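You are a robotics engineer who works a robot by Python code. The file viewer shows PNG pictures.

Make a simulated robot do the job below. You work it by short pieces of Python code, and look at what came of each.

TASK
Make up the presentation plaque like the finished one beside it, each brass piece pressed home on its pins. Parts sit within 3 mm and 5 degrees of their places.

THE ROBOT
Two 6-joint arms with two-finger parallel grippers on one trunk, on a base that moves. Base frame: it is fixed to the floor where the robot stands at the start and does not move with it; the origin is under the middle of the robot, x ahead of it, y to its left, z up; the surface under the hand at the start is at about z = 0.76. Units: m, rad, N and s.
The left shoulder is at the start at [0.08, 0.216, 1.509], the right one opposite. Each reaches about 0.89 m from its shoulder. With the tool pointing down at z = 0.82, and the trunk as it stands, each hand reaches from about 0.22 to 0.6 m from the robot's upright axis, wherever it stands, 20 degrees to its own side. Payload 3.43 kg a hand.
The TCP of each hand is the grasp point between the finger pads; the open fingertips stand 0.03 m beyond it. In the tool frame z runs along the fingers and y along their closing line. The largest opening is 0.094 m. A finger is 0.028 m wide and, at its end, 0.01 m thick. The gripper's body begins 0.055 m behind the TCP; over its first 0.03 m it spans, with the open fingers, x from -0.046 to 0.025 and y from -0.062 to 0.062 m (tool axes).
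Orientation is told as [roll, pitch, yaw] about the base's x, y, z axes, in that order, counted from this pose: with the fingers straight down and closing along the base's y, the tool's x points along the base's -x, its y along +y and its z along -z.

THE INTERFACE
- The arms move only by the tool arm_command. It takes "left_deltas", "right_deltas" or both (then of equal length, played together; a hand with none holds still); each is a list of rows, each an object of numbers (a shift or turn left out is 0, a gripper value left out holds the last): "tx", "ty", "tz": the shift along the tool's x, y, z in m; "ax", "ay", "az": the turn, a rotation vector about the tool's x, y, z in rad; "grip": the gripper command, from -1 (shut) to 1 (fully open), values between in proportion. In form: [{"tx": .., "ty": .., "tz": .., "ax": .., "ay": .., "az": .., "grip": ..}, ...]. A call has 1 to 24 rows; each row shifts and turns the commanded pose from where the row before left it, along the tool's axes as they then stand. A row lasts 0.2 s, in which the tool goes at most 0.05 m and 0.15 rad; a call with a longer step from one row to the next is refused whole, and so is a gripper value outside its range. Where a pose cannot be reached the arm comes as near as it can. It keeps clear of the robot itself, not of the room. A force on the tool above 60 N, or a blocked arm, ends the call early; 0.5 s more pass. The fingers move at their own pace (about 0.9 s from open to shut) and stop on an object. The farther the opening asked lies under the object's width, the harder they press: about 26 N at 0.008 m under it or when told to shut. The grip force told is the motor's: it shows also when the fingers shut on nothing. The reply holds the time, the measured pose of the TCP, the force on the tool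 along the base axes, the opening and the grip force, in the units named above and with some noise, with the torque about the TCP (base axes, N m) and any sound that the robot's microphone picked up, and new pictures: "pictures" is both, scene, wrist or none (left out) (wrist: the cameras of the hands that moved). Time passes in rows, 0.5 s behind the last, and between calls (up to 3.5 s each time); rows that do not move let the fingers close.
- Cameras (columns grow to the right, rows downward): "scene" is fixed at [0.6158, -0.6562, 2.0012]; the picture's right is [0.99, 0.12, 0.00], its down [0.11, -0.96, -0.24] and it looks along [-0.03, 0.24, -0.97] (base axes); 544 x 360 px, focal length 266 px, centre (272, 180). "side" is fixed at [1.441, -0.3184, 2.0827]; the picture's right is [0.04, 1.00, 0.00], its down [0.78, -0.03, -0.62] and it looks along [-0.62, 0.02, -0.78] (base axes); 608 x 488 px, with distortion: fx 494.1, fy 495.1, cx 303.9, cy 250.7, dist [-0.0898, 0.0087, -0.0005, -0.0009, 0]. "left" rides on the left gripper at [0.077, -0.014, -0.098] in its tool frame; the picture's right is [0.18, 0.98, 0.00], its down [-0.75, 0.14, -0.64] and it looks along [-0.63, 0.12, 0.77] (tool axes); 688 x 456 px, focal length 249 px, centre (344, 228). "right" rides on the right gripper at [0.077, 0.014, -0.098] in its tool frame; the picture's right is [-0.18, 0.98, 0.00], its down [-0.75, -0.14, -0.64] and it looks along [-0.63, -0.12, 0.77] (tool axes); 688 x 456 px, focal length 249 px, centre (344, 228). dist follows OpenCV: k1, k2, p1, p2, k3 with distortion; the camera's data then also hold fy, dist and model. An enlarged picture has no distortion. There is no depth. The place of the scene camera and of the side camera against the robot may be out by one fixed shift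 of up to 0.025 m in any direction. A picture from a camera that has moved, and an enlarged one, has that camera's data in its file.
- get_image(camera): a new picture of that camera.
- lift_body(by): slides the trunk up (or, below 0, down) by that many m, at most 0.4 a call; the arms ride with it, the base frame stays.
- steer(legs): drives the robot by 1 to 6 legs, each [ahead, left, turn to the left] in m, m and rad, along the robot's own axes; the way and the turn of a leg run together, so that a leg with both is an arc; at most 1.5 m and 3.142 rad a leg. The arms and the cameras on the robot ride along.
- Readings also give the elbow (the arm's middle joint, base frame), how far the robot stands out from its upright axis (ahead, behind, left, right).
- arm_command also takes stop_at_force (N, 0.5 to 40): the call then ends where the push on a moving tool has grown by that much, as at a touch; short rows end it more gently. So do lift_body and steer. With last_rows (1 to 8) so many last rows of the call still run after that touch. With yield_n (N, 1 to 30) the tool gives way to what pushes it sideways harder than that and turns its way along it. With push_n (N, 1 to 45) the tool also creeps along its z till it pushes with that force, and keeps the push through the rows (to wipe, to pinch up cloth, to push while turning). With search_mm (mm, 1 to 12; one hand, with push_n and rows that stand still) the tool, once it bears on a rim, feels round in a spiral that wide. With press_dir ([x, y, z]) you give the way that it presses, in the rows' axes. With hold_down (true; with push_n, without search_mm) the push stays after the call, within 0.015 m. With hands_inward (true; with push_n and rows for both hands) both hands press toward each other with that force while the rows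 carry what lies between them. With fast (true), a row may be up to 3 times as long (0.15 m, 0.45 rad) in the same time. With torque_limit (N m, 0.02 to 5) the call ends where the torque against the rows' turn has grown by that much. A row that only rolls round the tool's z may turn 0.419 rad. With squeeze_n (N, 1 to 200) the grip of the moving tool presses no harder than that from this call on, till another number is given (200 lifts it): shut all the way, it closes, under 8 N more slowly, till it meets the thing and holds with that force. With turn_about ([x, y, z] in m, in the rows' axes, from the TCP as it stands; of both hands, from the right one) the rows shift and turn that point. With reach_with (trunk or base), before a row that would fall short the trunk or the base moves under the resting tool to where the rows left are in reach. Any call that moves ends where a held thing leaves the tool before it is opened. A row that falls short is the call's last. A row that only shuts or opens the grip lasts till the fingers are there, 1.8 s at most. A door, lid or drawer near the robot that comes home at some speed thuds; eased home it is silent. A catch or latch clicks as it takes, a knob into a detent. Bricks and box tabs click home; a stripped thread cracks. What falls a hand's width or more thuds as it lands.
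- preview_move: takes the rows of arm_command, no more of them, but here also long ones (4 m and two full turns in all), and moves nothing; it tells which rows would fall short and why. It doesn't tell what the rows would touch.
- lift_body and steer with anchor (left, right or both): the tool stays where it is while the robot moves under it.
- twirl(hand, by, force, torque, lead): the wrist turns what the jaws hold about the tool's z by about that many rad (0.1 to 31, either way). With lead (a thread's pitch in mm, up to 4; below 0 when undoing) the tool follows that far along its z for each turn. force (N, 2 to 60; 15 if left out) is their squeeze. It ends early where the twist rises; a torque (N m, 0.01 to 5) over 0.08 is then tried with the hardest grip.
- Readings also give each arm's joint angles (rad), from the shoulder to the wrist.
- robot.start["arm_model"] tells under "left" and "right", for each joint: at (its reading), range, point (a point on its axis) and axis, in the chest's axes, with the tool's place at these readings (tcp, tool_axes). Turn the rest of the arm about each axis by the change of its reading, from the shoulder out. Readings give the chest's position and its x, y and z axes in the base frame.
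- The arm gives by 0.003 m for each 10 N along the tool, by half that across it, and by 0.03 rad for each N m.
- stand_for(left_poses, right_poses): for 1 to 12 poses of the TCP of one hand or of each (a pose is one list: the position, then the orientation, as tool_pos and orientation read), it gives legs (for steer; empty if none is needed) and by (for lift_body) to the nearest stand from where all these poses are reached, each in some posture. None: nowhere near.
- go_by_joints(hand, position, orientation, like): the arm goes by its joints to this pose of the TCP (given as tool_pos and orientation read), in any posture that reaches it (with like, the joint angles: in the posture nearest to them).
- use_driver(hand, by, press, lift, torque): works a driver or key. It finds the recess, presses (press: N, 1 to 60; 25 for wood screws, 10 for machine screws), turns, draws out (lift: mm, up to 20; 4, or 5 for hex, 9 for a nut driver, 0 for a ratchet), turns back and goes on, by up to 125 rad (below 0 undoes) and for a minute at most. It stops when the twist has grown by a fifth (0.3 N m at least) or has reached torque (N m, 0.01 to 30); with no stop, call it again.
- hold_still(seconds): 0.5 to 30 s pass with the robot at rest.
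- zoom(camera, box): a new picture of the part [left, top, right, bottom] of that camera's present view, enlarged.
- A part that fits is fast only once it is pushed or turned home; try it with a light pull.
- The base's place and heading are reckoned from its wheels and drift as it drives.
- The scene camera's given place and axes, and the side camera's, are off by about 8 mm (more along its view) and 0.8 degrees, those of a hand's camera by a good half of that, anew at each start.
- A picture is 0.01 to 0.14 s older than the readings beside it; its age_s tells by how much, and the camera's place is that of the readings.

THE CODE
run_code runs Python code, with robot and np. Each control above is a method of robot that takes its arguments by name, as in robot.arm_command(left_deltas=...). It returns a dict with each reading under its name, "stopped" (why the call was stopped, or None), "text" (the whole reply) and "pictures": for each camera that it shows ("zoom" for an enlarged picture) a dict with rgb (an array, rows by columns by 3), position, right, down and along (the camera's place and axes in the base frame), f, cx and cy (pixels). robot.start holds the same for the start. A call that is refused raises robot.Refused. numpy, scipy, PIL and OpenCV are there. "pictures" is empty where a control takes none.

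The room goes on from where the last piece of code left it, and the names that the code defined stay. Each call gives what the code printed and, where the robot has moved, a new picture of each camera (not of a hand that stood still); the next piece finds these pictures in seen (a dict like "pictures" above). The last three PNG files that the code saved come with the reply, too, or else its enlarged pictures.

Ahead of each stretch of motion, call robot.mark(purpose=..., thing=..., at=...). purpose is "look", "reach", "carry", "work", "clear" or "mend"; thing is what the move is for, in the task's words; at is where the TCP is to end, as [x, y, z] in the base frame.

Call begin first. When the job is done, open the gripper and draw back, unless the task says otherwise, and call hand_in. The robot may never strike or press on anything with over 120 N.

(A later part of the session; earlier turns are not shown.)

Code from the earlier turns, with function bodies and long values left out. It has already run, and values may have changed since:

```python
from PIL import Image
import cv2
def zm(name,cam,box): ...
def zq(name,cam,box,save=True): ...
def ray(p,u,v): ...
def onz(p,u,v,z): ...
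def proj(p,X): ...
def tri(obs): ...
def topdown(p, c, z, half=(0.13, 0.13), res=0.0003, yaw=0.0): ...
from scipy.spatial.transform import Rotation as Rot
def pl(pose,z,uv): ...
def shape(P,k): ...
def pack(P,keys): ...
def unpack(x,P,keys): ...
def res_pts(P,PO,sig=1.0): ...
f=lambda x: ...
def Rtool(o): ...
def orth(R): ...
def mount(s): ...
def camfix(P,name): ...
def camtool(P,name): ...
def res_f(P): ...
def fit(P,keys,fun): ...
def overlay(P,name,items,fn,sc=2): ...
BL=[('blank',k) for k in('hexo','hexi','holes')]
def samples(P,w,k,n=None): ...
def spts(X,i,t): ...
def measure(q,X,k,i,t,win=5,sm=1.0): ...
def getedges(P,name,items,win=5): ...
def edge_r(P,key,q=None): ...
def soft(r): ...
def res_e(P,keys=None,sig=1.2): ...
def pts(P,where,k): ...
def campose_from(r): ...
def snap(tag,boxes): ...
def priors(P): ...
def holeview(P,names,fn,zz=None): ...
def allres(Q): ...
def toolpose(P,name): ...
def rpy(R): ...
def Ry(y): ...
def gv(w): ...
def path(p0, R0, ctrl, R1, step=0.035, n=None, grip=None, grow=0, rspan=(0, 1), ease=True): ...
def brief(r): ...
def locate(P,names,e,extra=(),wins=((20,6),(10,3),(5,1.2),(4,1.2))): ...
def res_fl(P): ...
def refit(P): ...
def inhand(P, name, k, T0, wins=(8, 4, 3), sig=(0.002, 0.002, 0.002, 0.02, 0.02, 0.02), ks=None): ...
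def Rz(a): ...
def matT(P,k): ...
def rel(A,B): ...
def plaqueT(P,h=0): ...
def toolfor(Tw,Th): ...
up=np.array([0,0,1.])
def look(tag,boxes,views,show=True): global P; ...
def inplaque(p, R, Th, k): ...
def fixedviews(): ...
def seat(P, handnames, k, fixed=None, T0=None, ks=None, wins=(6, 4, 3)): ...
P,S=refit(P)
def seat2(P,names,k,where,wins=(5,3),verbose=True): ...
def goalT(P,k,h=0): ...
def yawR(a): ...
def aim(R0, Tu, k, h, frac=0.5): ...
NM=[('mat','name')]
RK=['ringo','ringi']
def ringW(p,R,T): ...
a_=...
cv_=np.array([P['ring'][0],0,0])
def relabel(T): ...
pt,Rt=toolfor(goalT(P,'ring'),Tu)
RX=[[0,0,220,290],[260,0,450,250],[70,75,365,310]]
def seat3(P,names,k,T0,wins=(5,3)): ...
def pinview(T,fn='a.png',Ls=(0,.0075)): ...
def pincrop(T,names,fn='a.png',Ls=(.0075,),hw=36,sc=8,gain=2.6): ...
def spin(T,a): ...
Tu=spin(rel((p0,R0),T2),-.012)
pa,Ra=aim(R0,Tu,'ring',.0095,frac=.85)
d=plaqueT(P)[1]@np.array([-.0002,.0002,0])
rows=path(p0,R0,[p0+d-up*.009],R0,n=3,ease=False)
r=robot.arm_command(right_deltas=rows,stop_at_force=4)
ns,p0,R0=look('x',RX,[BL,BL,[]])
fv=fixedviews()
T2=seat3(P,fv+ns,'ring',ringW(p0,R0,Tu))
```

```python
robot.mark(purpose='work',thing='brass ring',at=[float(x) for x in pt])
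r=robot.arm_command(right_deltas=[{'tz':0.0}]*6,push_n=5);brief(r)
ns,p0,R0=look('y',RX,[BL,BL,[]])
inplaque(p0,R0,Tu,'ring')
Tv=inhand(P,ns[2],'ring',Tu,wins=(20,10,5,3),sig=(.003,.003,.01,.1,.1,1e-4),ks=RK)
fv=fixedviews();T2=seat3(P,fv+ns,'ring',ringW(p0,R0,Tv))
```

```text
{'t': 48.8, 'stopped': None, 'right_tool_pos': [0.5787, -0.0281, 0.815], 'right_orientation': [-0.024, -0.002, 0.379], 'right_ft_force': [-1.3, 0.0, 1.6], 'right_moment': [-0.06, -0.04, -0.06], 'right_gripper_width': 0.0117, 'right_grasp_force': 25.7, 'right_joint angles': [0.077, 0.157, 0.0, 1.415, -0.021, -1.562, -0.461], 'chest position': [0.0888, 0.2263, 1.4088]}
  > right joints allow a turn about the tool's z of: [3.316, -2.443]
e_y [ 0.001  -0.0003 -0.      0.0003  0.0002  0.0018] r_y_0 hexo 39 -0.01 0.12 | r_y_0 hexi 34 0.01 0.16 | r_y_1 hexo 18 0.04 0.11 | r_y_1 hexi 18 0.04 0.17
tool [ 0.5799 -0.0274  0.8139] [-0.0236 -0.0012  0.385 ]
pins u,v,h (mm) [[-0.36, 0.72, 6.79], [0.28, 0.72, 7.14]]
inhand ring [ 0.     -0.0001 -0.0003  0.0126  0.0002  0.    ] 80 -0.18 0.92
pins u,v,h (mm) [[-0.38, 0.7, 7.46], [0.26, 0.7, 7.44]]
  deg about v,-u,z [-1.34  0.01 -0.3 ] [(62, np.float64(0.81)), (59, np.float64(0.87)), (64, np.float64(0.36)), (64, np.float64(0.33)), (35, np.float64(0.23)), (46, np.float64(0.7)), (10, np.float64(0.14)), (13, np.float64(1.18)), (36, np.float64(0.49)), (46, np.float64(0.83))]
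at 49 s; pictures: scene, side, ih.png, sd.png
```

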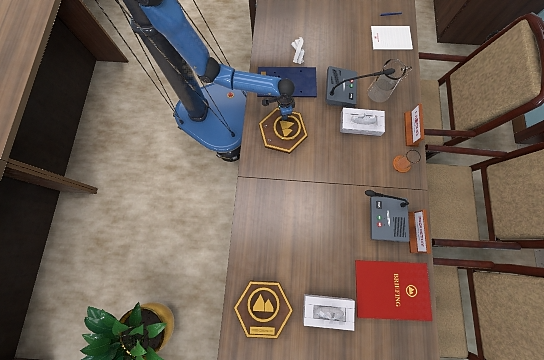

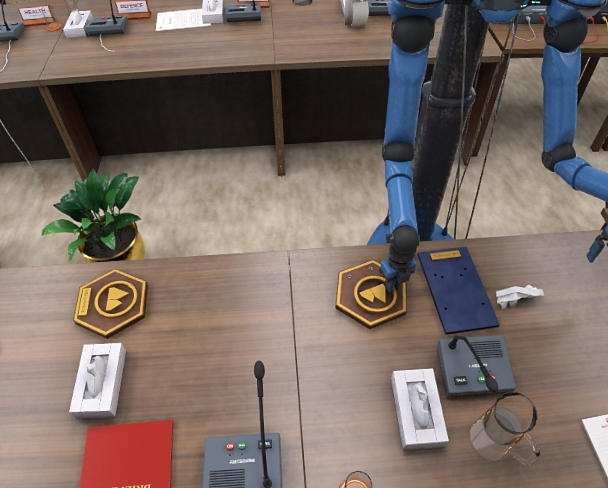

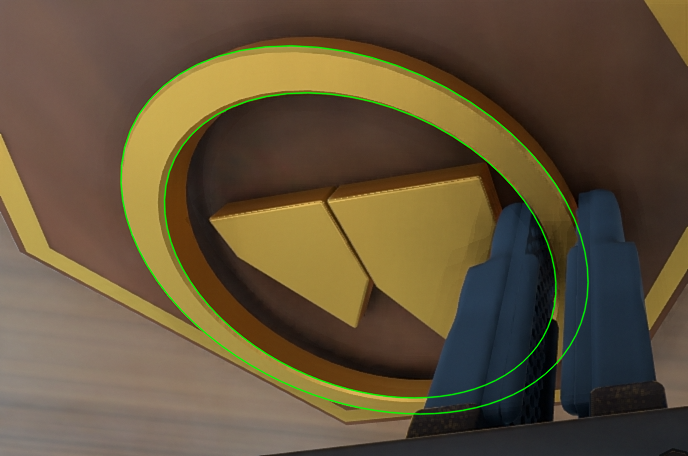

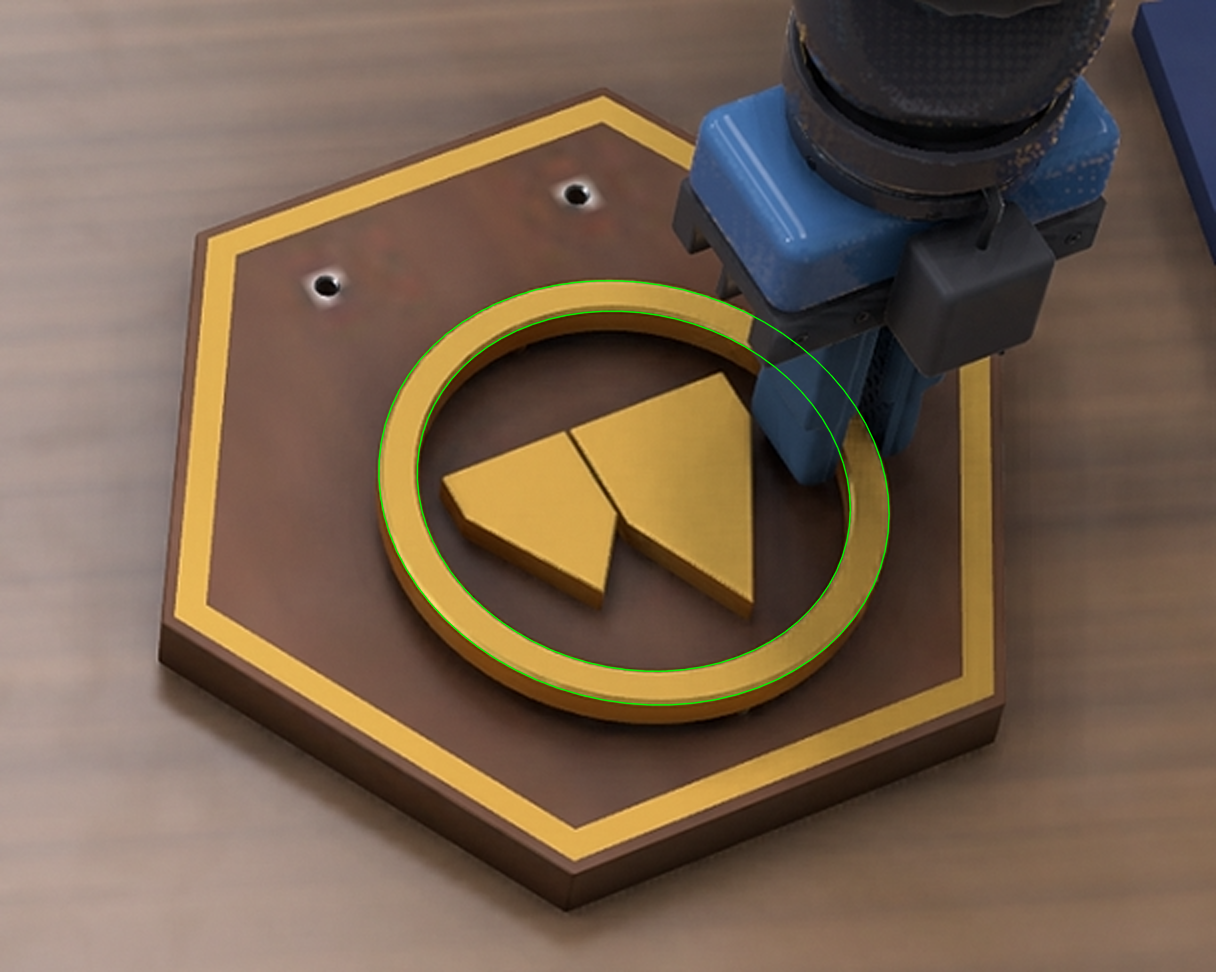

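```python
rows=[{'ax':-0.01,'tx':0.0001}]*4+[{'tz':0.0}]*3
r=robot.arm_command(right_deltas=rows,push_n=10,turn_about=[0,-0.060,0.037]);brief(r)
ns,p0,R0=look('z',RX,[BL,BL,[]])
Tv=inhand(P,ns[2],'ring',Tv,wins=(25,12,5,3),sig=(.003,.003,.01,.1,.1,1e-4),ks=RK)
fv=fixedviews();T2=seat3(P,fv+ns,'ring',ringW(p0,R0,Tv))
```

```text
{'t': 50.4, 'stopped': None, 'right_tool_pos': [0.5794, -0.0285, 0.8138], 'right_orientation': [0.005, 0.001, 0.377], 'right_ft_force': [-1.9, 1.8, 5.6], 'right_moment': [-0.28, -0.08, 0.0], 'right_gripper_width': 0.0117, 'right_grasp_force': 26.0, 'right_joint angles': [0.093, 0.169, 0.0, 1.393, 0.005, -1.569, -0.475], 'chest position': [0.0891, 0.227, 1.4084]}
  > right joints allow a turn about the tool's z of: [3.491, -2.443]
e_z [ 0.0006 -0.0008  0.0002  0.0001 -0.0001  0.0007] r_z_0 hexo 36 0.04 0.12 | r_z_0 hexi 34 0.04 0.12 | r_z_1 hexo 18 0.08 0.09 | r_z_1 hexi 18 0.11 0.13
tool [ 0.5803 -0.028   0.812 ] [0.0056 0.003  0.385 ]
inhand ring [ 0.      0.0003 -0.0021  0.032  -0.0045  0.    ] 86 -0.22 0.98
pins u,v,h (mm) [[-0.43, 0.62, 5.78], [0.22, 0.62, 6.06]]
  deg about v,-u,z [-1.48 -0.13 -0.3 ] [(62, np.float64(0.82)), (58, np.float64(0.91)), (61, np.float64(0.33)), (63, np.float64(0.3)), (36, np.float64(0.21)), (46, np.float64(0.64)), (13, np.float64(0.15)), (12, np.float64(1.23)), (40, np.float64(0.32)), (48, np.float64(0.85))]
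at 50 s; pictures: scene, side, ih.png, sd.png
```

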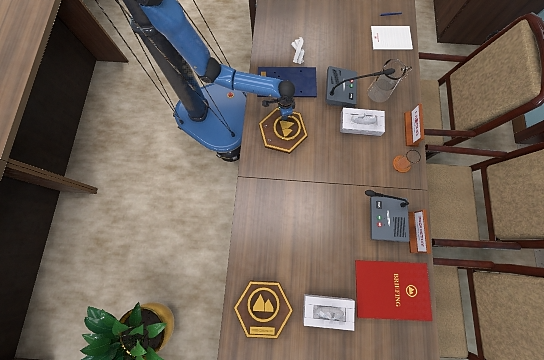

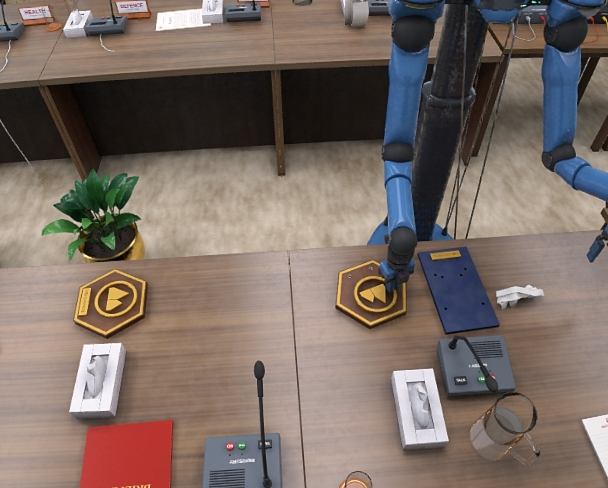

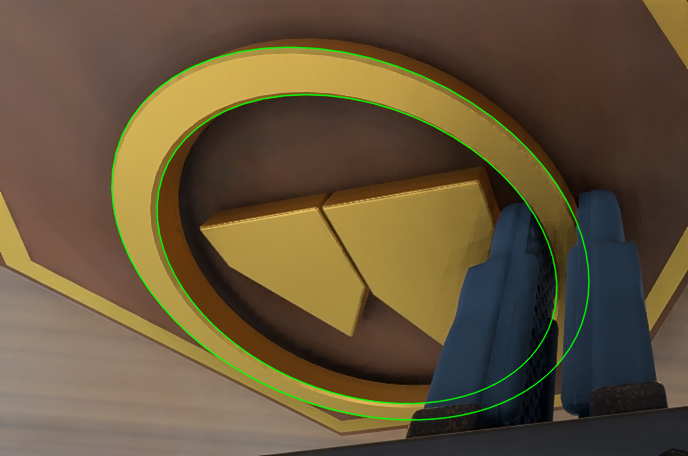

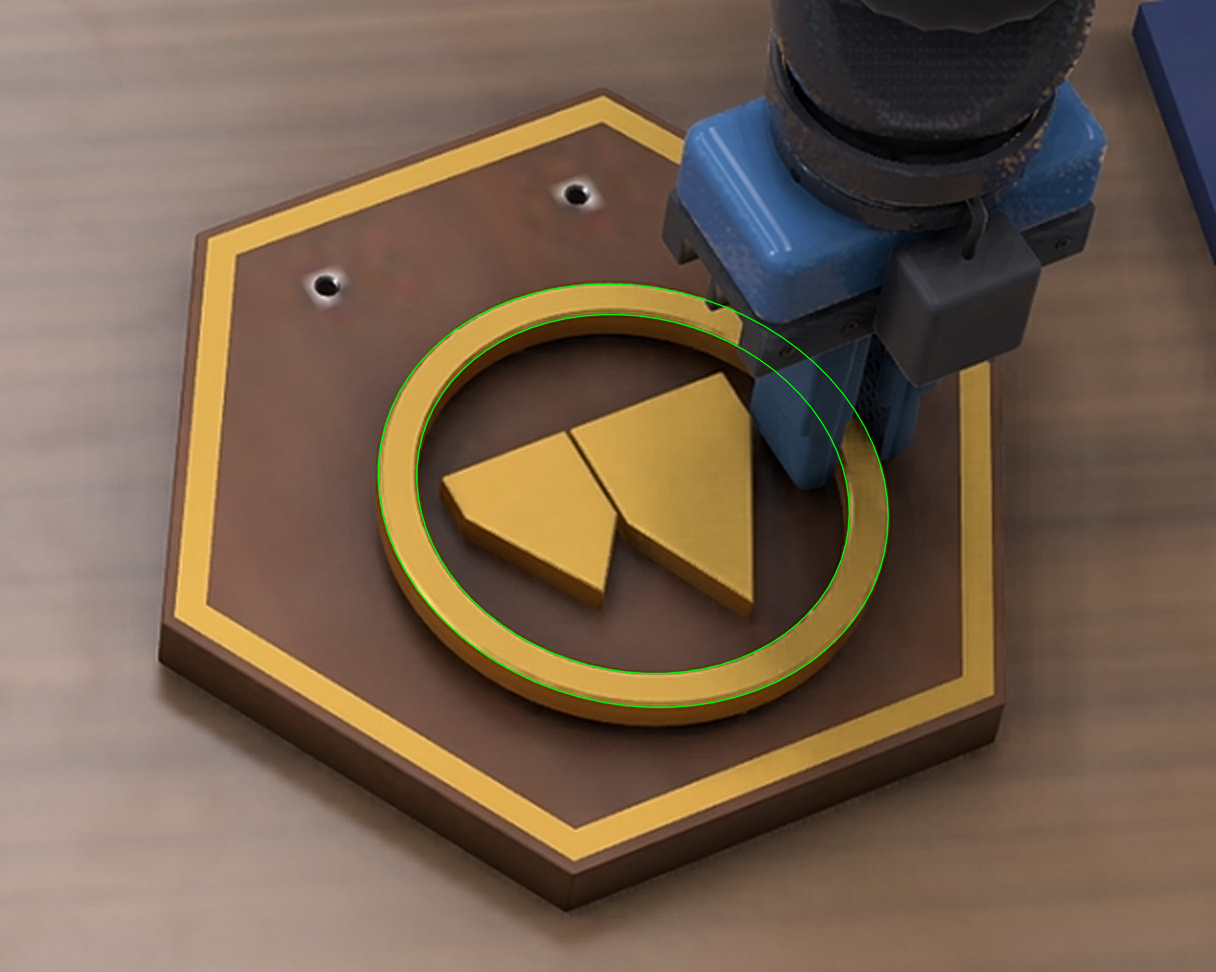

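```python
robot.mark(purpose='clear',thing='brass ring',at=[float(x) for x in p0+up*.02])
r=robot.arm_command(right_deltas=[{'tz':-0.0015},{'grip':gv(.0152)}]);brief(r)
Hh=pts(P,'blank','holes')
hov=Hh[3]+up*(.0139+.0297+.005);Rp_=Ry(P['blank'][2])
p1=p0+up*.018
rows=path(p0,R0,[p1],R0,n=2,ease=False)
rows+=path(p1,R0,[p1+up*.012,hov+up*.016,hov],Rp_,step=.025,grip=-1)
print(len(rows),robot.preview_move(right_deltas=rows)['text'])
robot.mark(purpose='reach',thing='brass ring, over its far pin',at=[float(x) for x in hov-up*.005])
r=robot.arm_command(right_deltas=rows);brief(r);print(hov)
```

```text
{'t': 51.5, 'stopped': None, 'right_tool_pos': [0.58, -0.0302, 0.8119], 'right_orientation': [0.028, 0.002, 0.378], 'right_ft_force': [-0.2, 0.4, 0.3], 'right_moment': [-0.01, 0.01, -0.01], 'right_gripper_width': 0.0153, 'right_grasp_force': 0.0, 'right_joint angles': [0.103, 0.173, 0.0, 1.386, 0.021, -1.573, -0.485], 'chest position': [0.0896, 0.2254, 1.4096]}
  > right joints allow a turn about the tool's z of: [3.491, -2.443]
7 every row is in reach
{'t': 53.3, 'stopped': None, 'right_tool_pos': [0.6577, -0.0645, 0.8248], 'right_orientation': [0.018, -0.003, 0.368], 'right_ft_force': [-0.3, -0.2, 1.4], 'right_moment': [-0.03, -0.02, -0.04], 'right_gripper_width': 0.0, 'right_grasp_force': 20.6, 'right_joint angles': [0.152, 0.428, 0.0, 1.056, 0.017, -1.491, -0.527], 'chest position': [0.0892, 0.2255, 1.4096]}
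  > right joints allow a turn about the tool's z of: [3.491, -2.443]
[ 0.6594 -0.0614  0.8261]
at 53 s; pictures: scene, right, side
```

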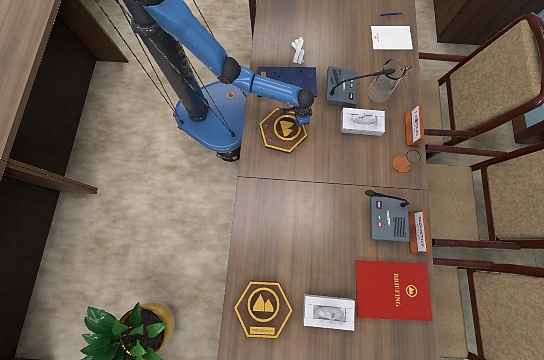

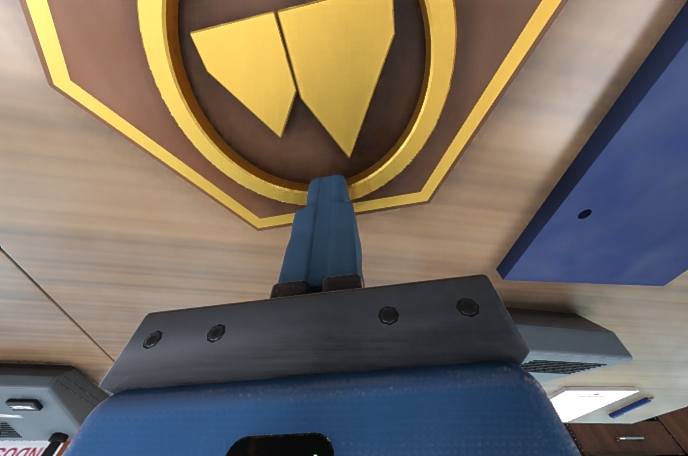

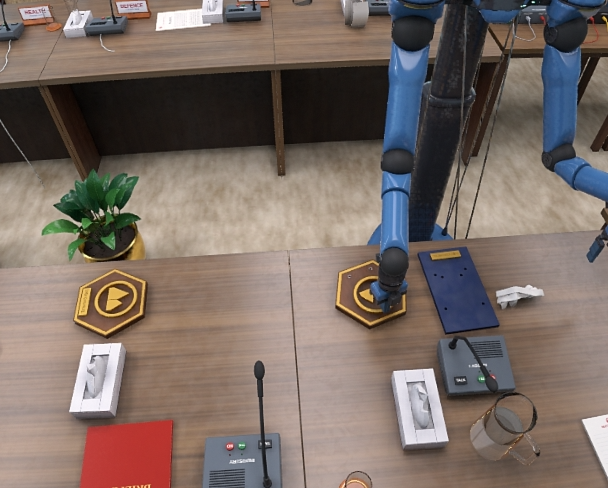

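```python
FX=[[10,0,300,240],[345,0,580,225],[125,0,470,220]]
ns,p0,R0=look('A',FX,[BL,BL,[]])
fv=fixedviews();T2=seat3(P,fv+ns,'ring',T2,wins=(12,6,3))
tip=p0+R0@[0,0,.0297];d=plaqueT(P)[1].T@(tip-plaqueT(P)[0]);print('tip u,v,h',-d[1],d[0],d[2])
```

```text
e_A [ 0.0003  0.0013 -0.0003  0.0014 -0.0002 -0.0003] r_A_0 hexo 19 0.01 0.05 | r_A_0 hexi 19 0.01 0.07 | r_A_1 hexo 18 0.06 0.05 | r_A_1 hexi 17 0.05 0.05
tool [ 0.6586 -0.0623  0.8234] [ 0.0182 -0.0013  0.3756]
pins u,v,h (mm) [[-0.01, 0.62, 5.67], [0.64, 0.62, 5.86]]
  deg about v,-u,z [ 1.77 -0.09 -0.3 ] [(42, np.float64(0.47)), (41, np.float64(0.99)), (63, np.float64(0.25)), (63, np.float64(0.3)), (20, np.float64(0.29)), (23, np.float64(0.09)), (17, np.float64(0.68)), (20, np.float64(0.1)), (37, np.float64(0.5)), (41, np.float64(0.11))]
tip u,v,h -6.916494384689303e-05 0.0797816766166476 0.016264839117842485
at 53 s; pictures: sd.png
```

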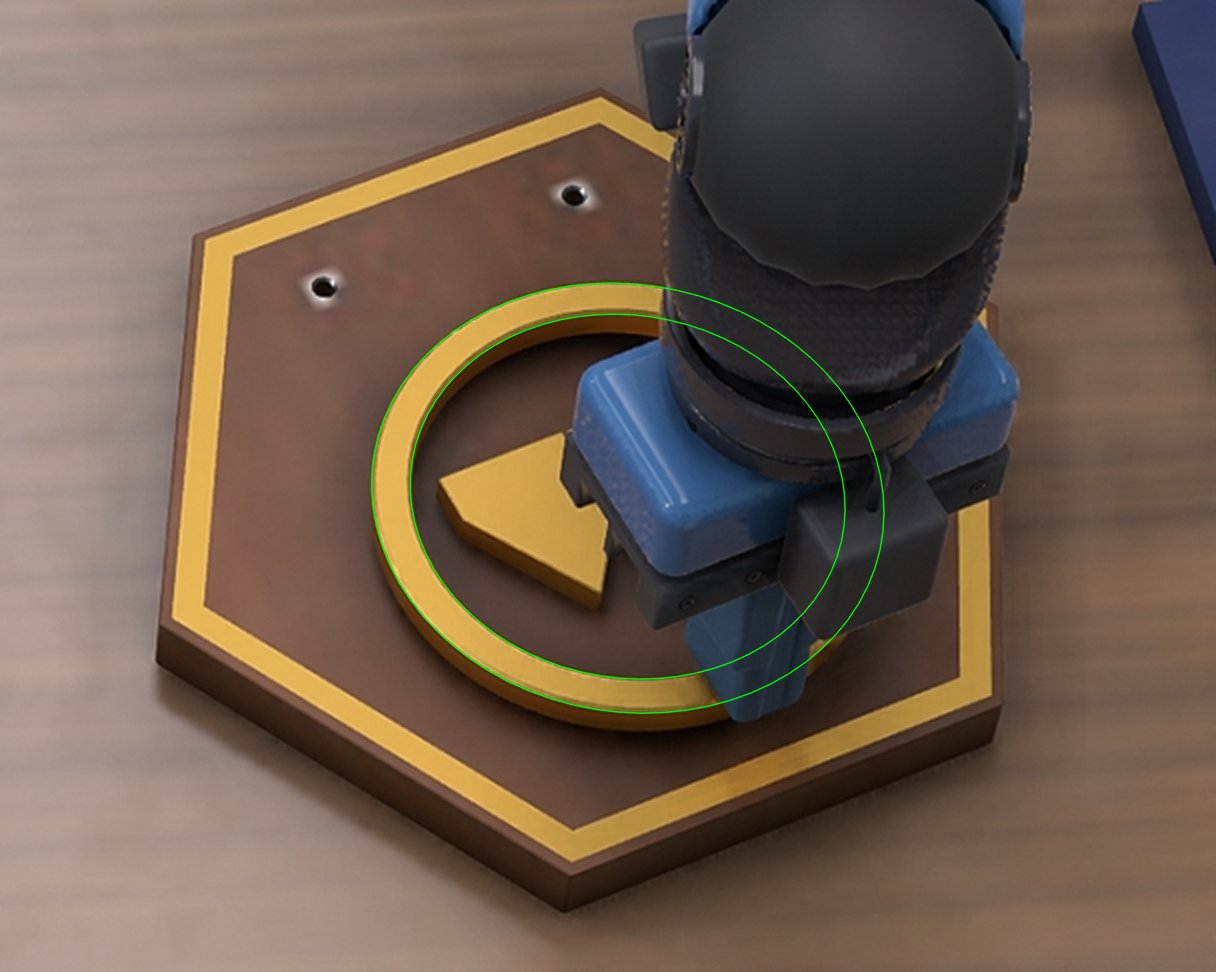

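```python
w=Rot.from_matrix(R0.T@Rp_).as_rotvec()*0.8;print(w)
robot.mark(purpose='work',thing='brass ring, far pin',at=[float(x) for x in Hh[3]+up*(.0088+.0297)])
rows=[{'ax':float(w[0]),'ay':float(w[1])}]+[{'tz':0.0}]*7
r=robot.arm_command(right_deltas=rows,push_n=20,turn_about=[0,0,0.03]);brief(r)
ns,p0,R0=look('B',FX,[BL,BL,[]])
tip=p0+R0@[0,0,.0297];d=plaqueT(P)[1].T@(tip-plaqueT(P)[0]);print('tip u,v,h',-d[1],d[0],d[2])
fv=fixedviews();T2=seat3(P,fv+ns,'ring',T2,wins=(20,10,5,3))
```

```text
[ 0.0146  0.001  -0.0005]
{'t': 55.0, 'stopped': None, 'right_tool_pos': [0.6579, -0.0643, 0.8212], 'right_orientation': [0.002, 0.002, 0.368], 'right_ft_force': [-5.0, 0.8, 18.9], 'right_moment': [-0.03, 0.24, -0.06], 'right_gripper_width': 0.0, 'right_grasp_force': 20.4, 'right_joint angles': [0.145, 0.438, 0.0, 1.019, 0.002, -1.464, -0.518], 'chest position': [0.0859, 0.2271, 1.409]}
  > right joints allow a turn about the tool's z of: [3.491, -2.443]
e_B [ 0.0001  0.0002 -0.0003  0.0001 -0.0002  0.0008] r_B_0 hexo 19 0.01 0.06 | r_B_0 hexi 20 -0.01 0.06 | r_B_1 hexo 18 0.05 0.07 | r_B_1 hexi 17 0.04 0.09
tool [ 0.6587 -0.0612  0.8188] [0.001  0.0025 0.3752]
tip u,v,h -0.0005171910513426248 0.08023356771904866 0.011616268138353923
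pins u,v,h (mm) [[-0.25, 0.76, 5.56], [0.39, 0.68, 1.11]]
  deg about v,-u,z [ 0.12  2.09 -0.3 ] [(42, np.float64(0.29)), (41, np.float64(0.99)), (62, np.float64(0.22)), (63, np.float64(0.27)), (20, np.float64(0.23)), (23, np.float64(0.07)), (16, np.float64(1.01)), (20, np.float64(0.12)), (38, np.float64(0.58)), (41, np.float64(0.11))]
at 55 s; pictures: scene, right, side, sd.png
```

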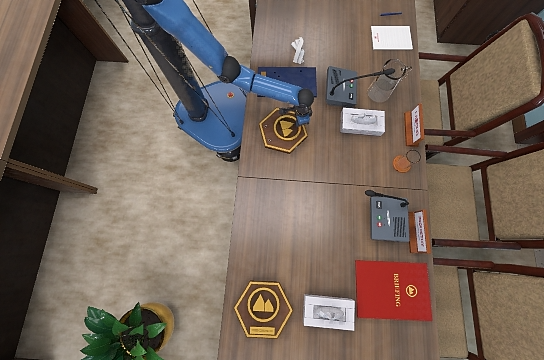

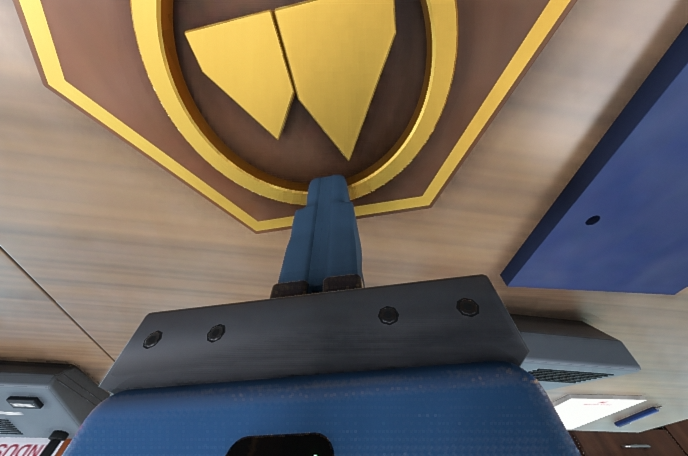

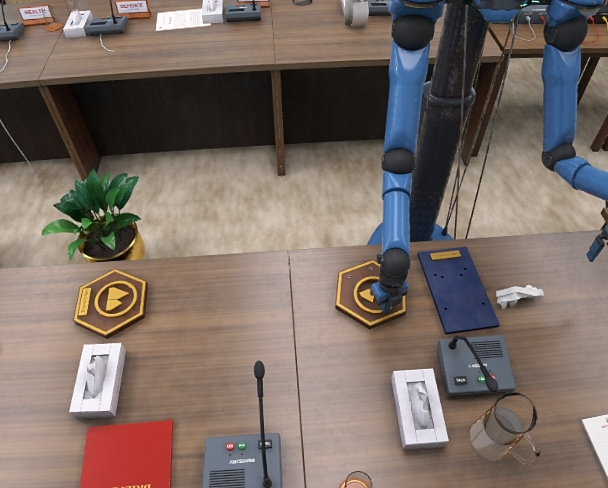

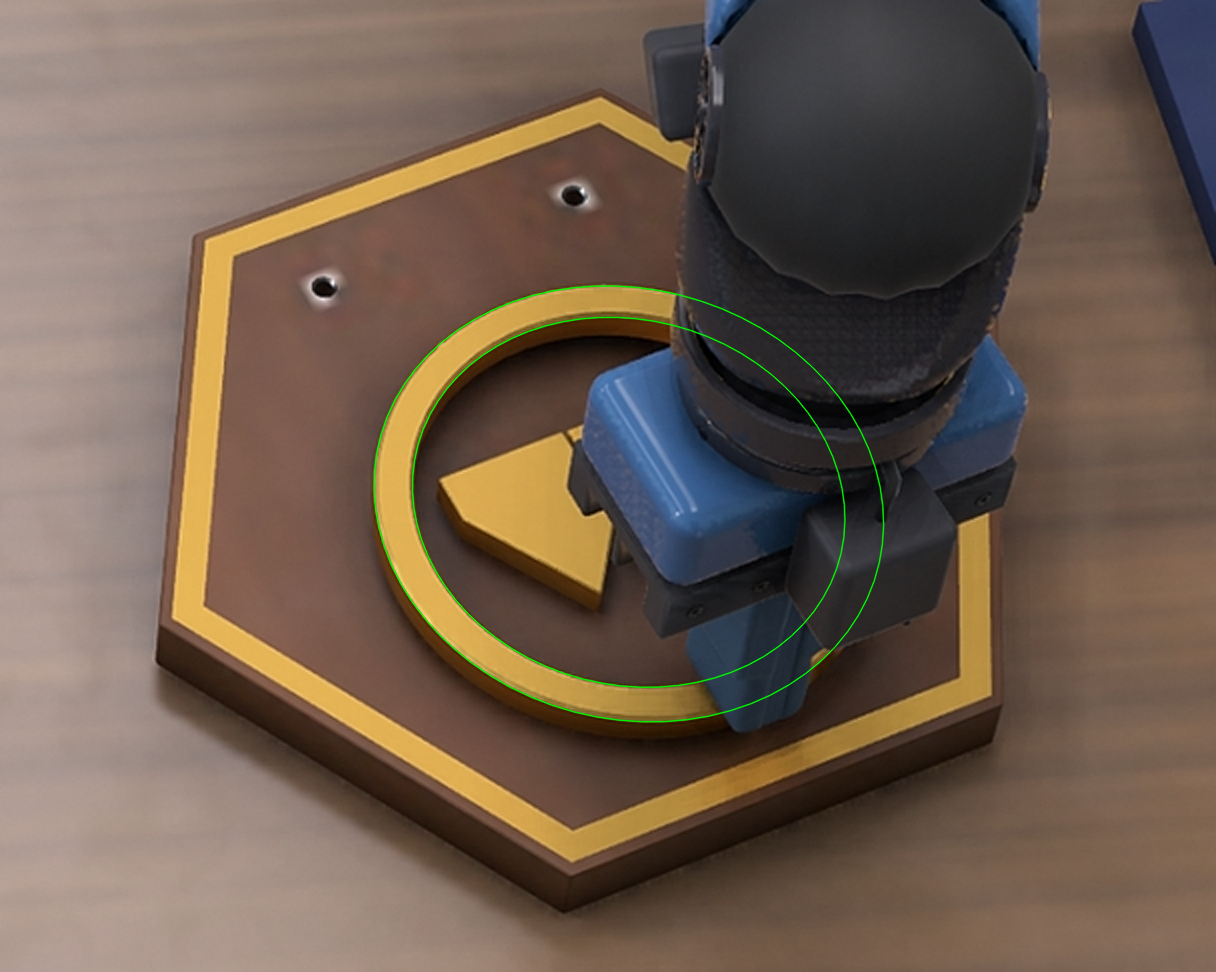

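```python
pc=p0-up*.0055
hov=Hh[2]+up*(.0135+.0322+.003)
p1=p0+up*.010
rows=path(pc,R0,[p1],R0,n=2,ease=False)
rows+=path(p1,R0,[p1+up*.012,hov+up*.014,hov],Rp_,step=.03)
robot.mark(purpose='reach',thing='brass ring, over its near pin',at=[float(x) for x in hov])
r=robot.arm_command(right_deltas=rows);brief(r);print(hov)
NX=[[30,60,300,330],[345,40,600,310],[140,150,480,310]]
ns,p0,R0=look('C',NX,[BL,BL,[]])
tip=p0+R0@[0,0,.0322];d=plaqueT(P)[1].T@(tip-plaqueT(P)[0]);print('tip u,v,h',-d[1],d[0],d[2])
fv=fixedviews();T2=seat3(P,fv+ns,'ring',T2,wins=(10,5,3))
if abs(d[1])<.004 and abs(d[0]+.041)<.005:
    robot.mark(purpose='work',thing='brass ring, near pin',at=[float(x) for x in Hh[2]+up*(.0088+.0322)])
    r=robot.arm_command(right_deltas=[{'tz':0.0}]*8,push_n=22);brief(r)
    ns,p0,R0=look('D',NX,[BL,BL,[]])
    fv=fixedviews();T2=seat3(P,fv+ns,'ring',goalT(P,'ring'),wins=(12,5,3))
```

```text
{'t': 57.0, 'stopped': None, 'right_tool_pos': [0.5447, -0.1075, 0.8244], 'right_orientation': [0.004, -0.003, 0.369], 'right_ft_force': [1.0, 0.5, 3.6], 'right_moment': [0.04, -0.03, 0.06], 'right_gripper_width': 0.0, 'right_grasp_force': 20.0, 'right_joint angles': [0.302, 0.11, 0.0, 1.504, 0.005, -1.616, -0.675], 'chest position': [0.0905, 0.2263, 1.4085]}
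  > right joints allow a turn about the tool's z of: [3.665, -2.269]
[ 0.546  -0.1062  0.8262]
e_C [-0.0002  0.0006 -0.0003  0.0008 -0.0001  0.002 ] r_C_0 hexo 30 0.03 0.09 | r_C_0 hexi 36 0.05 0.08 | r_C_1 hexo 32 0.04 0.13 | r_C_1 hexi 34 0.00 0.11
tool [ 0.5464 -0.1065  0.823 ] [ 0.0057 -0.0019  0.3764]
tip u,v,h 0.00024848544680693835 -0.04075644820184169 0.013349288960001869
pins u,v,h (mm) [[-0.19, 0.72, 5.14], [0.44, 0.65, 1.04]]
  deg about v,-u,z [ 0.34  1.92 -0.3 ] [(66, np.float64(0.38)), (66, np.float64(0.41)), (49, np.float64(0.31)), (49, np.float64(0.31)), (24, np.float64(0.17)), (18, np.float64(0.19)), (29, np.float64(0.52)), (31, np.float64(0.56)), (41, np.float64(0.18)), (34, np.float64(0.36))]
{'t': 58.8, 'stopped': None, 'right_tool_pos': [0.5447, -0.1069, 0.8198], 'right_orientation': [0.001, 0.0, 0.368], 'right_ft_force': [-3.8, 0.5, 23.3], 'right_moment': [0.04, 0.1, 0.01], 'right_gripper_width': 0.0, 'right_grasp_force': 20.2, 'right_joint angles': [0.3, 0.115, 0.0, 1.48, 0.002, -1.595, -0.675], 'chest position': [0.0864, 0.2282, 1.4093]}
  > right joints allow a turn about the tool's z of: [3.665, -2.269]
  > heard: snap
e_D [-0.0012  0.0011  0.0006  0.0019 -0.0006  0.0021] r_D_0 hexo 32 0.05 0.11 | r_D_0 hexi 36 0.07 0.09 | r_D_1 hexo 32 0.09 0.14 | r_D_1 hexi 33 0.05 0.15
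tool [ 0.5454 -0.1066  0.8186] [0.001  0.0002 0.3757]
pins u,v,h (mm) [[0.09, 0.43, 0.82], [0.09, 0.43, 1.02]]
  deg about v,-u,z [-0.   -0.09  0.  ] [(66, np.float64(0.28)), (66, np.float64(0.38)), (49, np.float64(0.29)), (49, np.float64(0.3)), (23, np.float64(0.16)), (18, np.float64(0.24)), (25, np.float64(0.51)), (30, np.float64(0.28)), (40, np.float64(0.22)), (33, np.float64(0.73))]
at 59 s; pictures: scene, right, side, sd.png
```

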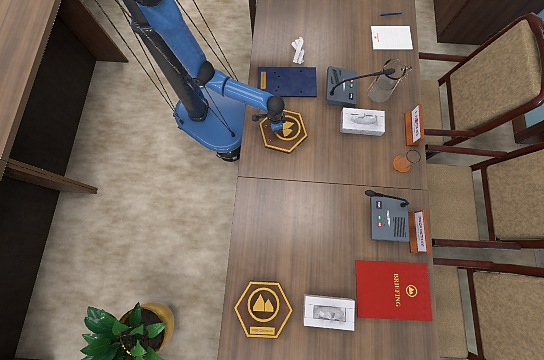

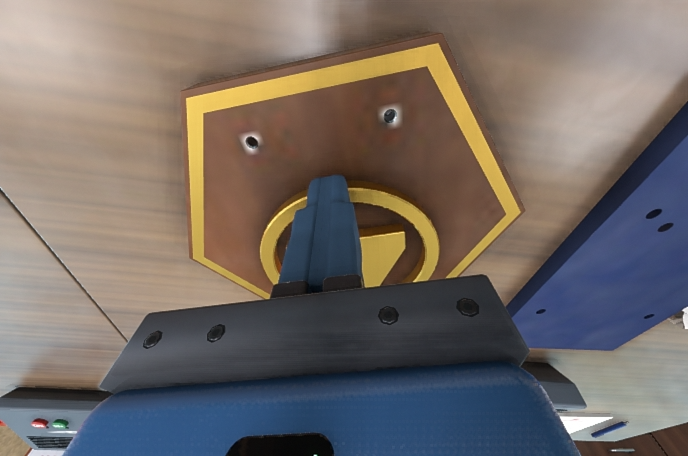

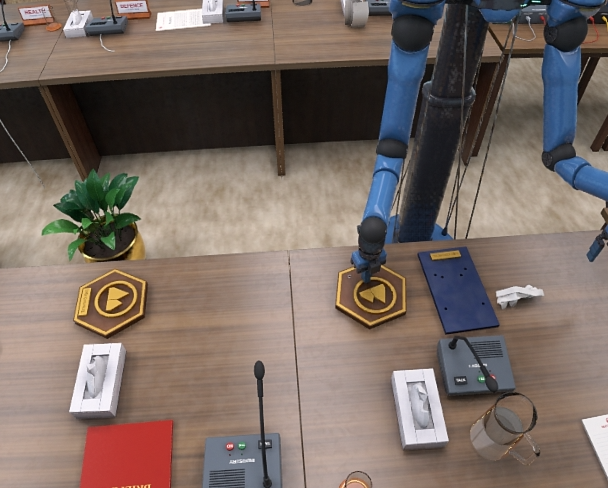

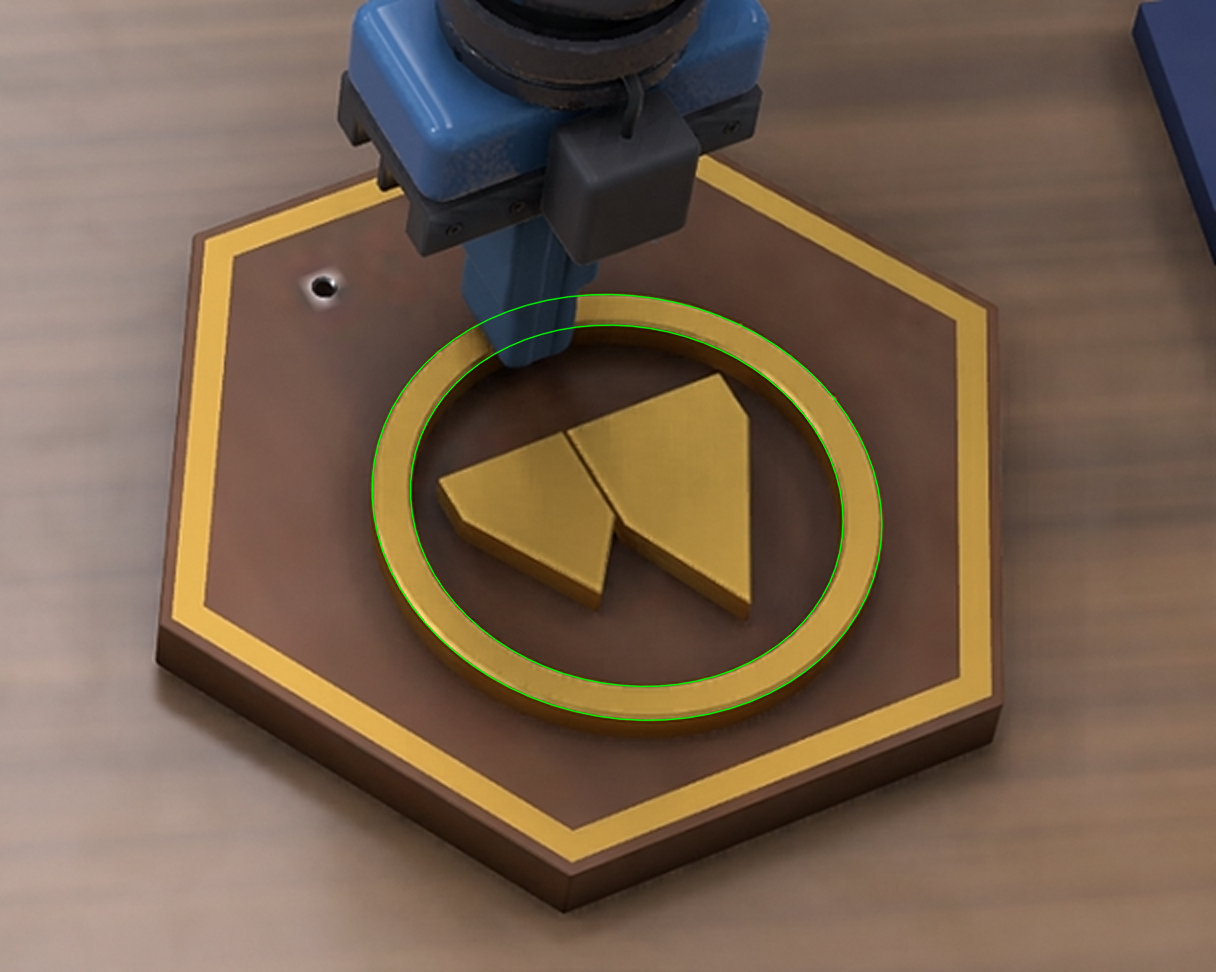

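```python
GN=np.array([0,P['name'][0]])
g=pl(P['m_name'],P['zm'][0]+.0297+.0008,GN)[0];pre=g+up*.022;yaw=P['m_name'][2]+np.pi/2
pc=p0-up*.008;p1=p0+up*.008
rows=path(pc,R0,[p1],R0,n=2,ease=False)
rows+=path(p1,R0,[p1+up*.025,pre+up*.03,pre],Ry(yaw),step=.04,grip=gv(.040),grow=1)
print(len(rows),robot.preview_move(right_deltas=rows)['text'])
robot.mark(purpose='reach',thing='brass name plate',at=[float(x) for x in g])
r=robot.arm_command(right_deltas=rows);brief(r);print(pre,yaw)
```

```text
14 every row is in reach
{'t': 62.2, 'stopped': None, 'right_tool_pos': [0.4538, 0.1683, 0.823], 'right_orientation': [-0.003, -0.002, 1.677], 'right_ft_force': [0.1, 0.5, -0.4], 'right_moment': [0.02, 0.0, -0.04], 'right_gripper_width': 0.04, 'right_grasp_force': 0.1, 'right_joint angles': [-0.513, -0.084, 0.0, 1.723, -0.002, -1.635, -1.169], 'chest position': [0.089, 0.2266, 1.4085]}
  > right joints allow a turn about the tool's z of: [4.189, -1.745]
[0.4537 0.1696 0.8249] 1.6764145748919765
at 62 s; pictures: scene, right, side
```

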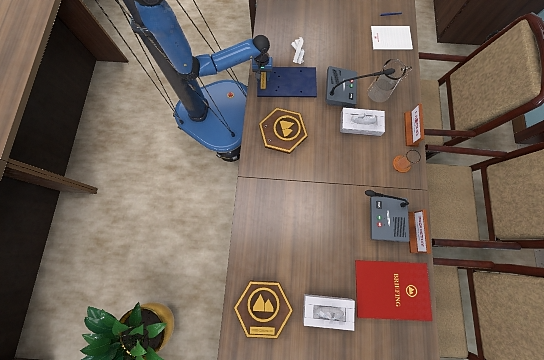

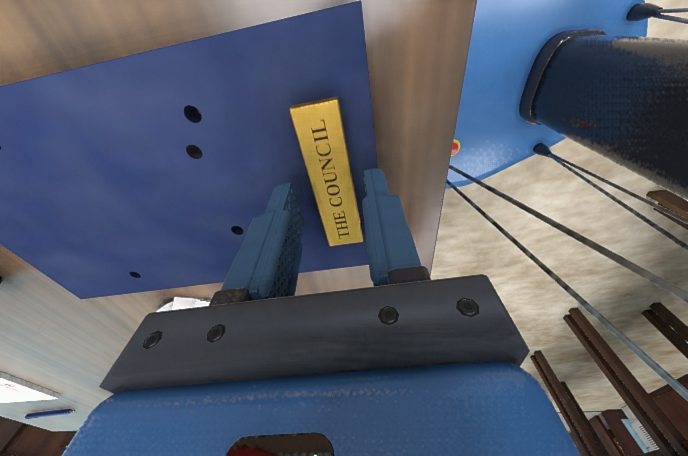

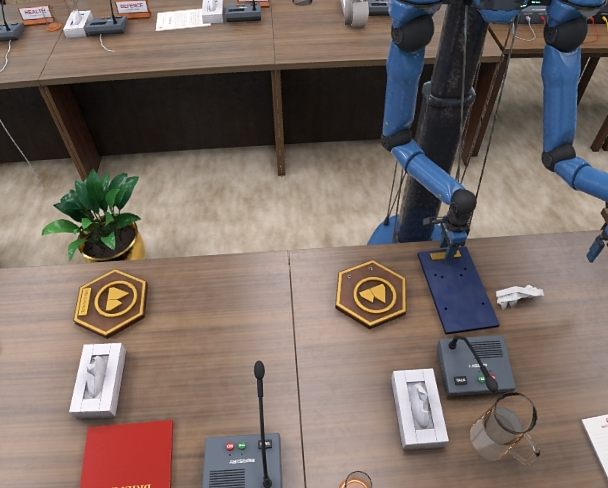

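```python
ns,p0,R0=look('E',[[270,85,390,255]],[NM])
print('tip above mat',p0[2]-.0297-P['zm'][0])
g=pl(P['m_name'],P['zm'][0]+.0297+.0007,GN)[0]
e=rpy(R0);Rg=Rtool([e[0]/2,e[1]/2,P['m_name'][2]+np.pi/2])
r=robot.arm_command(right_deltas=path(p0,R0,[g],Rg,n=3),stop_at_force=5);brief(r)
if not r['stopped']:
    ns,p0,R0=look('F',[[265,85,395,280]],[NM])
    Tg=rel((p0,R0),matT(P,'name'));print(Tg)
    r=robot.arm_command(right_deltas=[{'grip':-1}]);brief(r)
    ns=snap('G',[[265,85,395,280]])
    Th0=inhand(P,ns[0],'name',Tg,wins=(10,5,3),sig=(.002,.002,.0005,.01,.01,.03));print(Th0)
```

```text
e_E [ 0.0005  0.0003 -0.0005 -0.0003 -0.0003 -0.0002] r_E_0 name 35 -0.07 0.73
tool [0.4534 0.168  0.8226] [-0.0028  0.0016  1.6796]
tip above mat 0.020424623000062425
{'t': 63.4, 'stopped': None, 'right_tool_pos': [0.4534, 0.1719, 0.8039], 'right_orientation': [-0.003, -0.002, 1.675], 'right_ft_force': [-0.3, -0.4, -0.4], 'right_moment': [-0.03, -0.02, 0.05], 'right_gripper_width': 0.04, 'right_grasp_force': 0.0, 'right_joint angles': [-0.52, -0.075, 0.0, 1.651, -0.002, -1.573, -1.161], 'chest position': [0.0892, 0.2267, 1.4085]}
  > right joints allow a turn about the tool's z of: [4.014, -1.745]
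e_F [ 0.0011  0.0002 -0.0008 -0.0007 -0.0006 -0.0004] r_F_0 name 35 -0.07 0.87
tool [0.4538 0.1708 0.803 ] [-0.0032  0.0018  1.6772]
(array([ 0.0012, -0.078 ,  0.0309]), array([[ 0.0008, -1.    ,  0.0018],
       [-1.    , -0.0008, -0.0032],
       [ 0.0032, -0.0018, -1.    ]]))
{'t': 64.1, 'stopped': None, 'right_tool_pos': [0.4521, 0.1725, 0.8037], 'right_orientation': [-0.003, -0.002, 1.675], 'right_ft_force': [0.7, -0.7, 0.7], 'right_moment': [0.08, 0.05, -0.01], 'right_gripper_width': 0.0255, 'right_grasp_force': 26.3, 'right_joint angles': [-0.52, -0.077, 0.0, 1.653, -0.002, -1.573, -1.159], 'chest position': [0.0891, 0.2268, 1.4085]}
  > right joints allow a turn about the tool's z of: [4.014, -1.745]
inhand name [-0.     -0.0005  0.     -0.0008 -0.0047  0.0009] 45 -0.02 0.5
(array([ 0.0012, -0.0786,  0.031 ]), array([[ 0.0017, -1.    ,  0.0065],
       [-1.    , -0.0017, -0.004 ],
       [ 0.004 , -0.0065, -1.    ]]))
at 64 s; pictures: scene, right, side, ih.png
```

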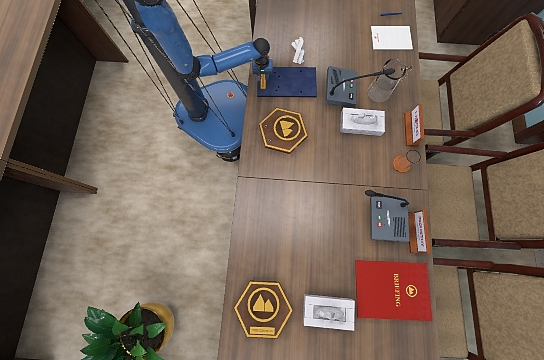

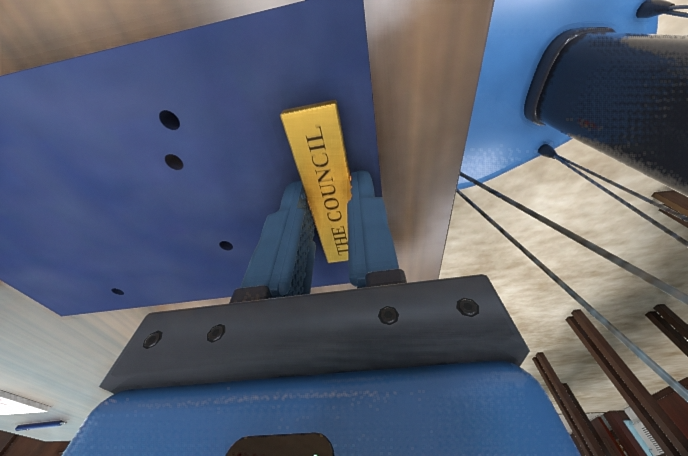

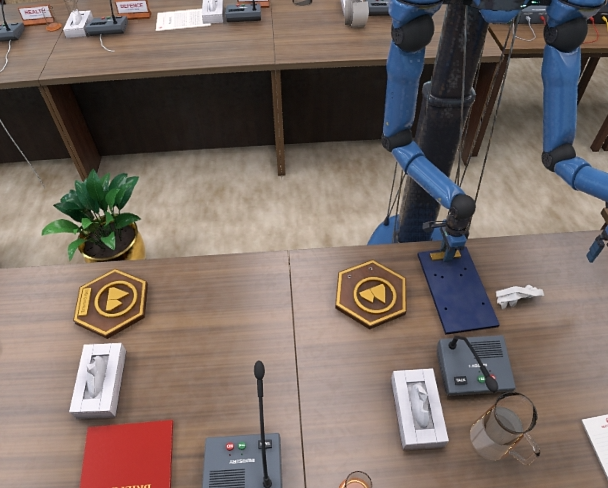

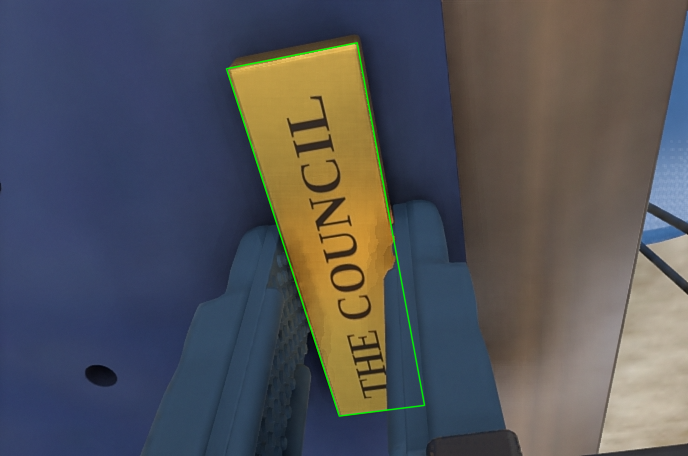

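```python
Tu=(np.array([.0012,-.0785,.0310]),Rtool([0,.003,np.pi/2]).T@np.eye(3))
Rt0=Tu[1];cN=np.array([P['name'][0],0,0]);Tu=(np.array([.0012,-.0001,.0309])-Rt0@cN,Rt0)
print(Tu)
pt,Rt=toolfor(goalT(P,'name'),Tu);pt=pt+[0,-.0007,0];print(pt,rpy(Rt))
rows=path(p0,R0,[p0+up*.016],R0,n=2,ease=False);p1=p0+up*.016
rows+=path(p1,R0,[p1+up*.035,pt+up*.055,pt+up*.024],Rt,step=.04)
rows+=path(pt+up*.024,Rt,[pt+up*.012],Rt,n=2,ease=False)
print(len(rows),robot.preview_move(right_deltas=rows)['text'])
robot.mark(purpose='carry',thing='brass name plate',at=[float(x) for x in pt])
r=robot.arm_command(right_deltas=rows);brief(r)
```

```text
(array([ 0.0012, -0.0784,  0.0309]), array([[-0.   , -1.   ,  0.003],
       [-1.   ,  0.   ,  0.   ],
       [-0.   , -0.003, -1.   ]]))
[ 0.5112 -0.1193  0.8093] [0.    0.003 1.947]
15 every row is in reach
{'t': 67.5, 'stopped': None, 'right_tool_pos': [0.5099, -0.1204, 0.8232], 'right_orientation': [-0.002, -0.003, 1.942], 'right_ft_force': [0.4, 0.4, -2.2], 'right_moment': [0.0, 0.03, 0.05], 'right_gripper_width': 0.0255, 'right_grasp_force': 25.9, 'right_joint angles': [0.365, 0.028, 0.0, 1.597, 0.005, -1.625, -2.313], 'chest position': [0.0893, 0.2266, 1.4085]}
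  > right joints allow a turn about the tool's z of: [5.236, -0.698]
at 68 s; pictures: scene, right, side
```

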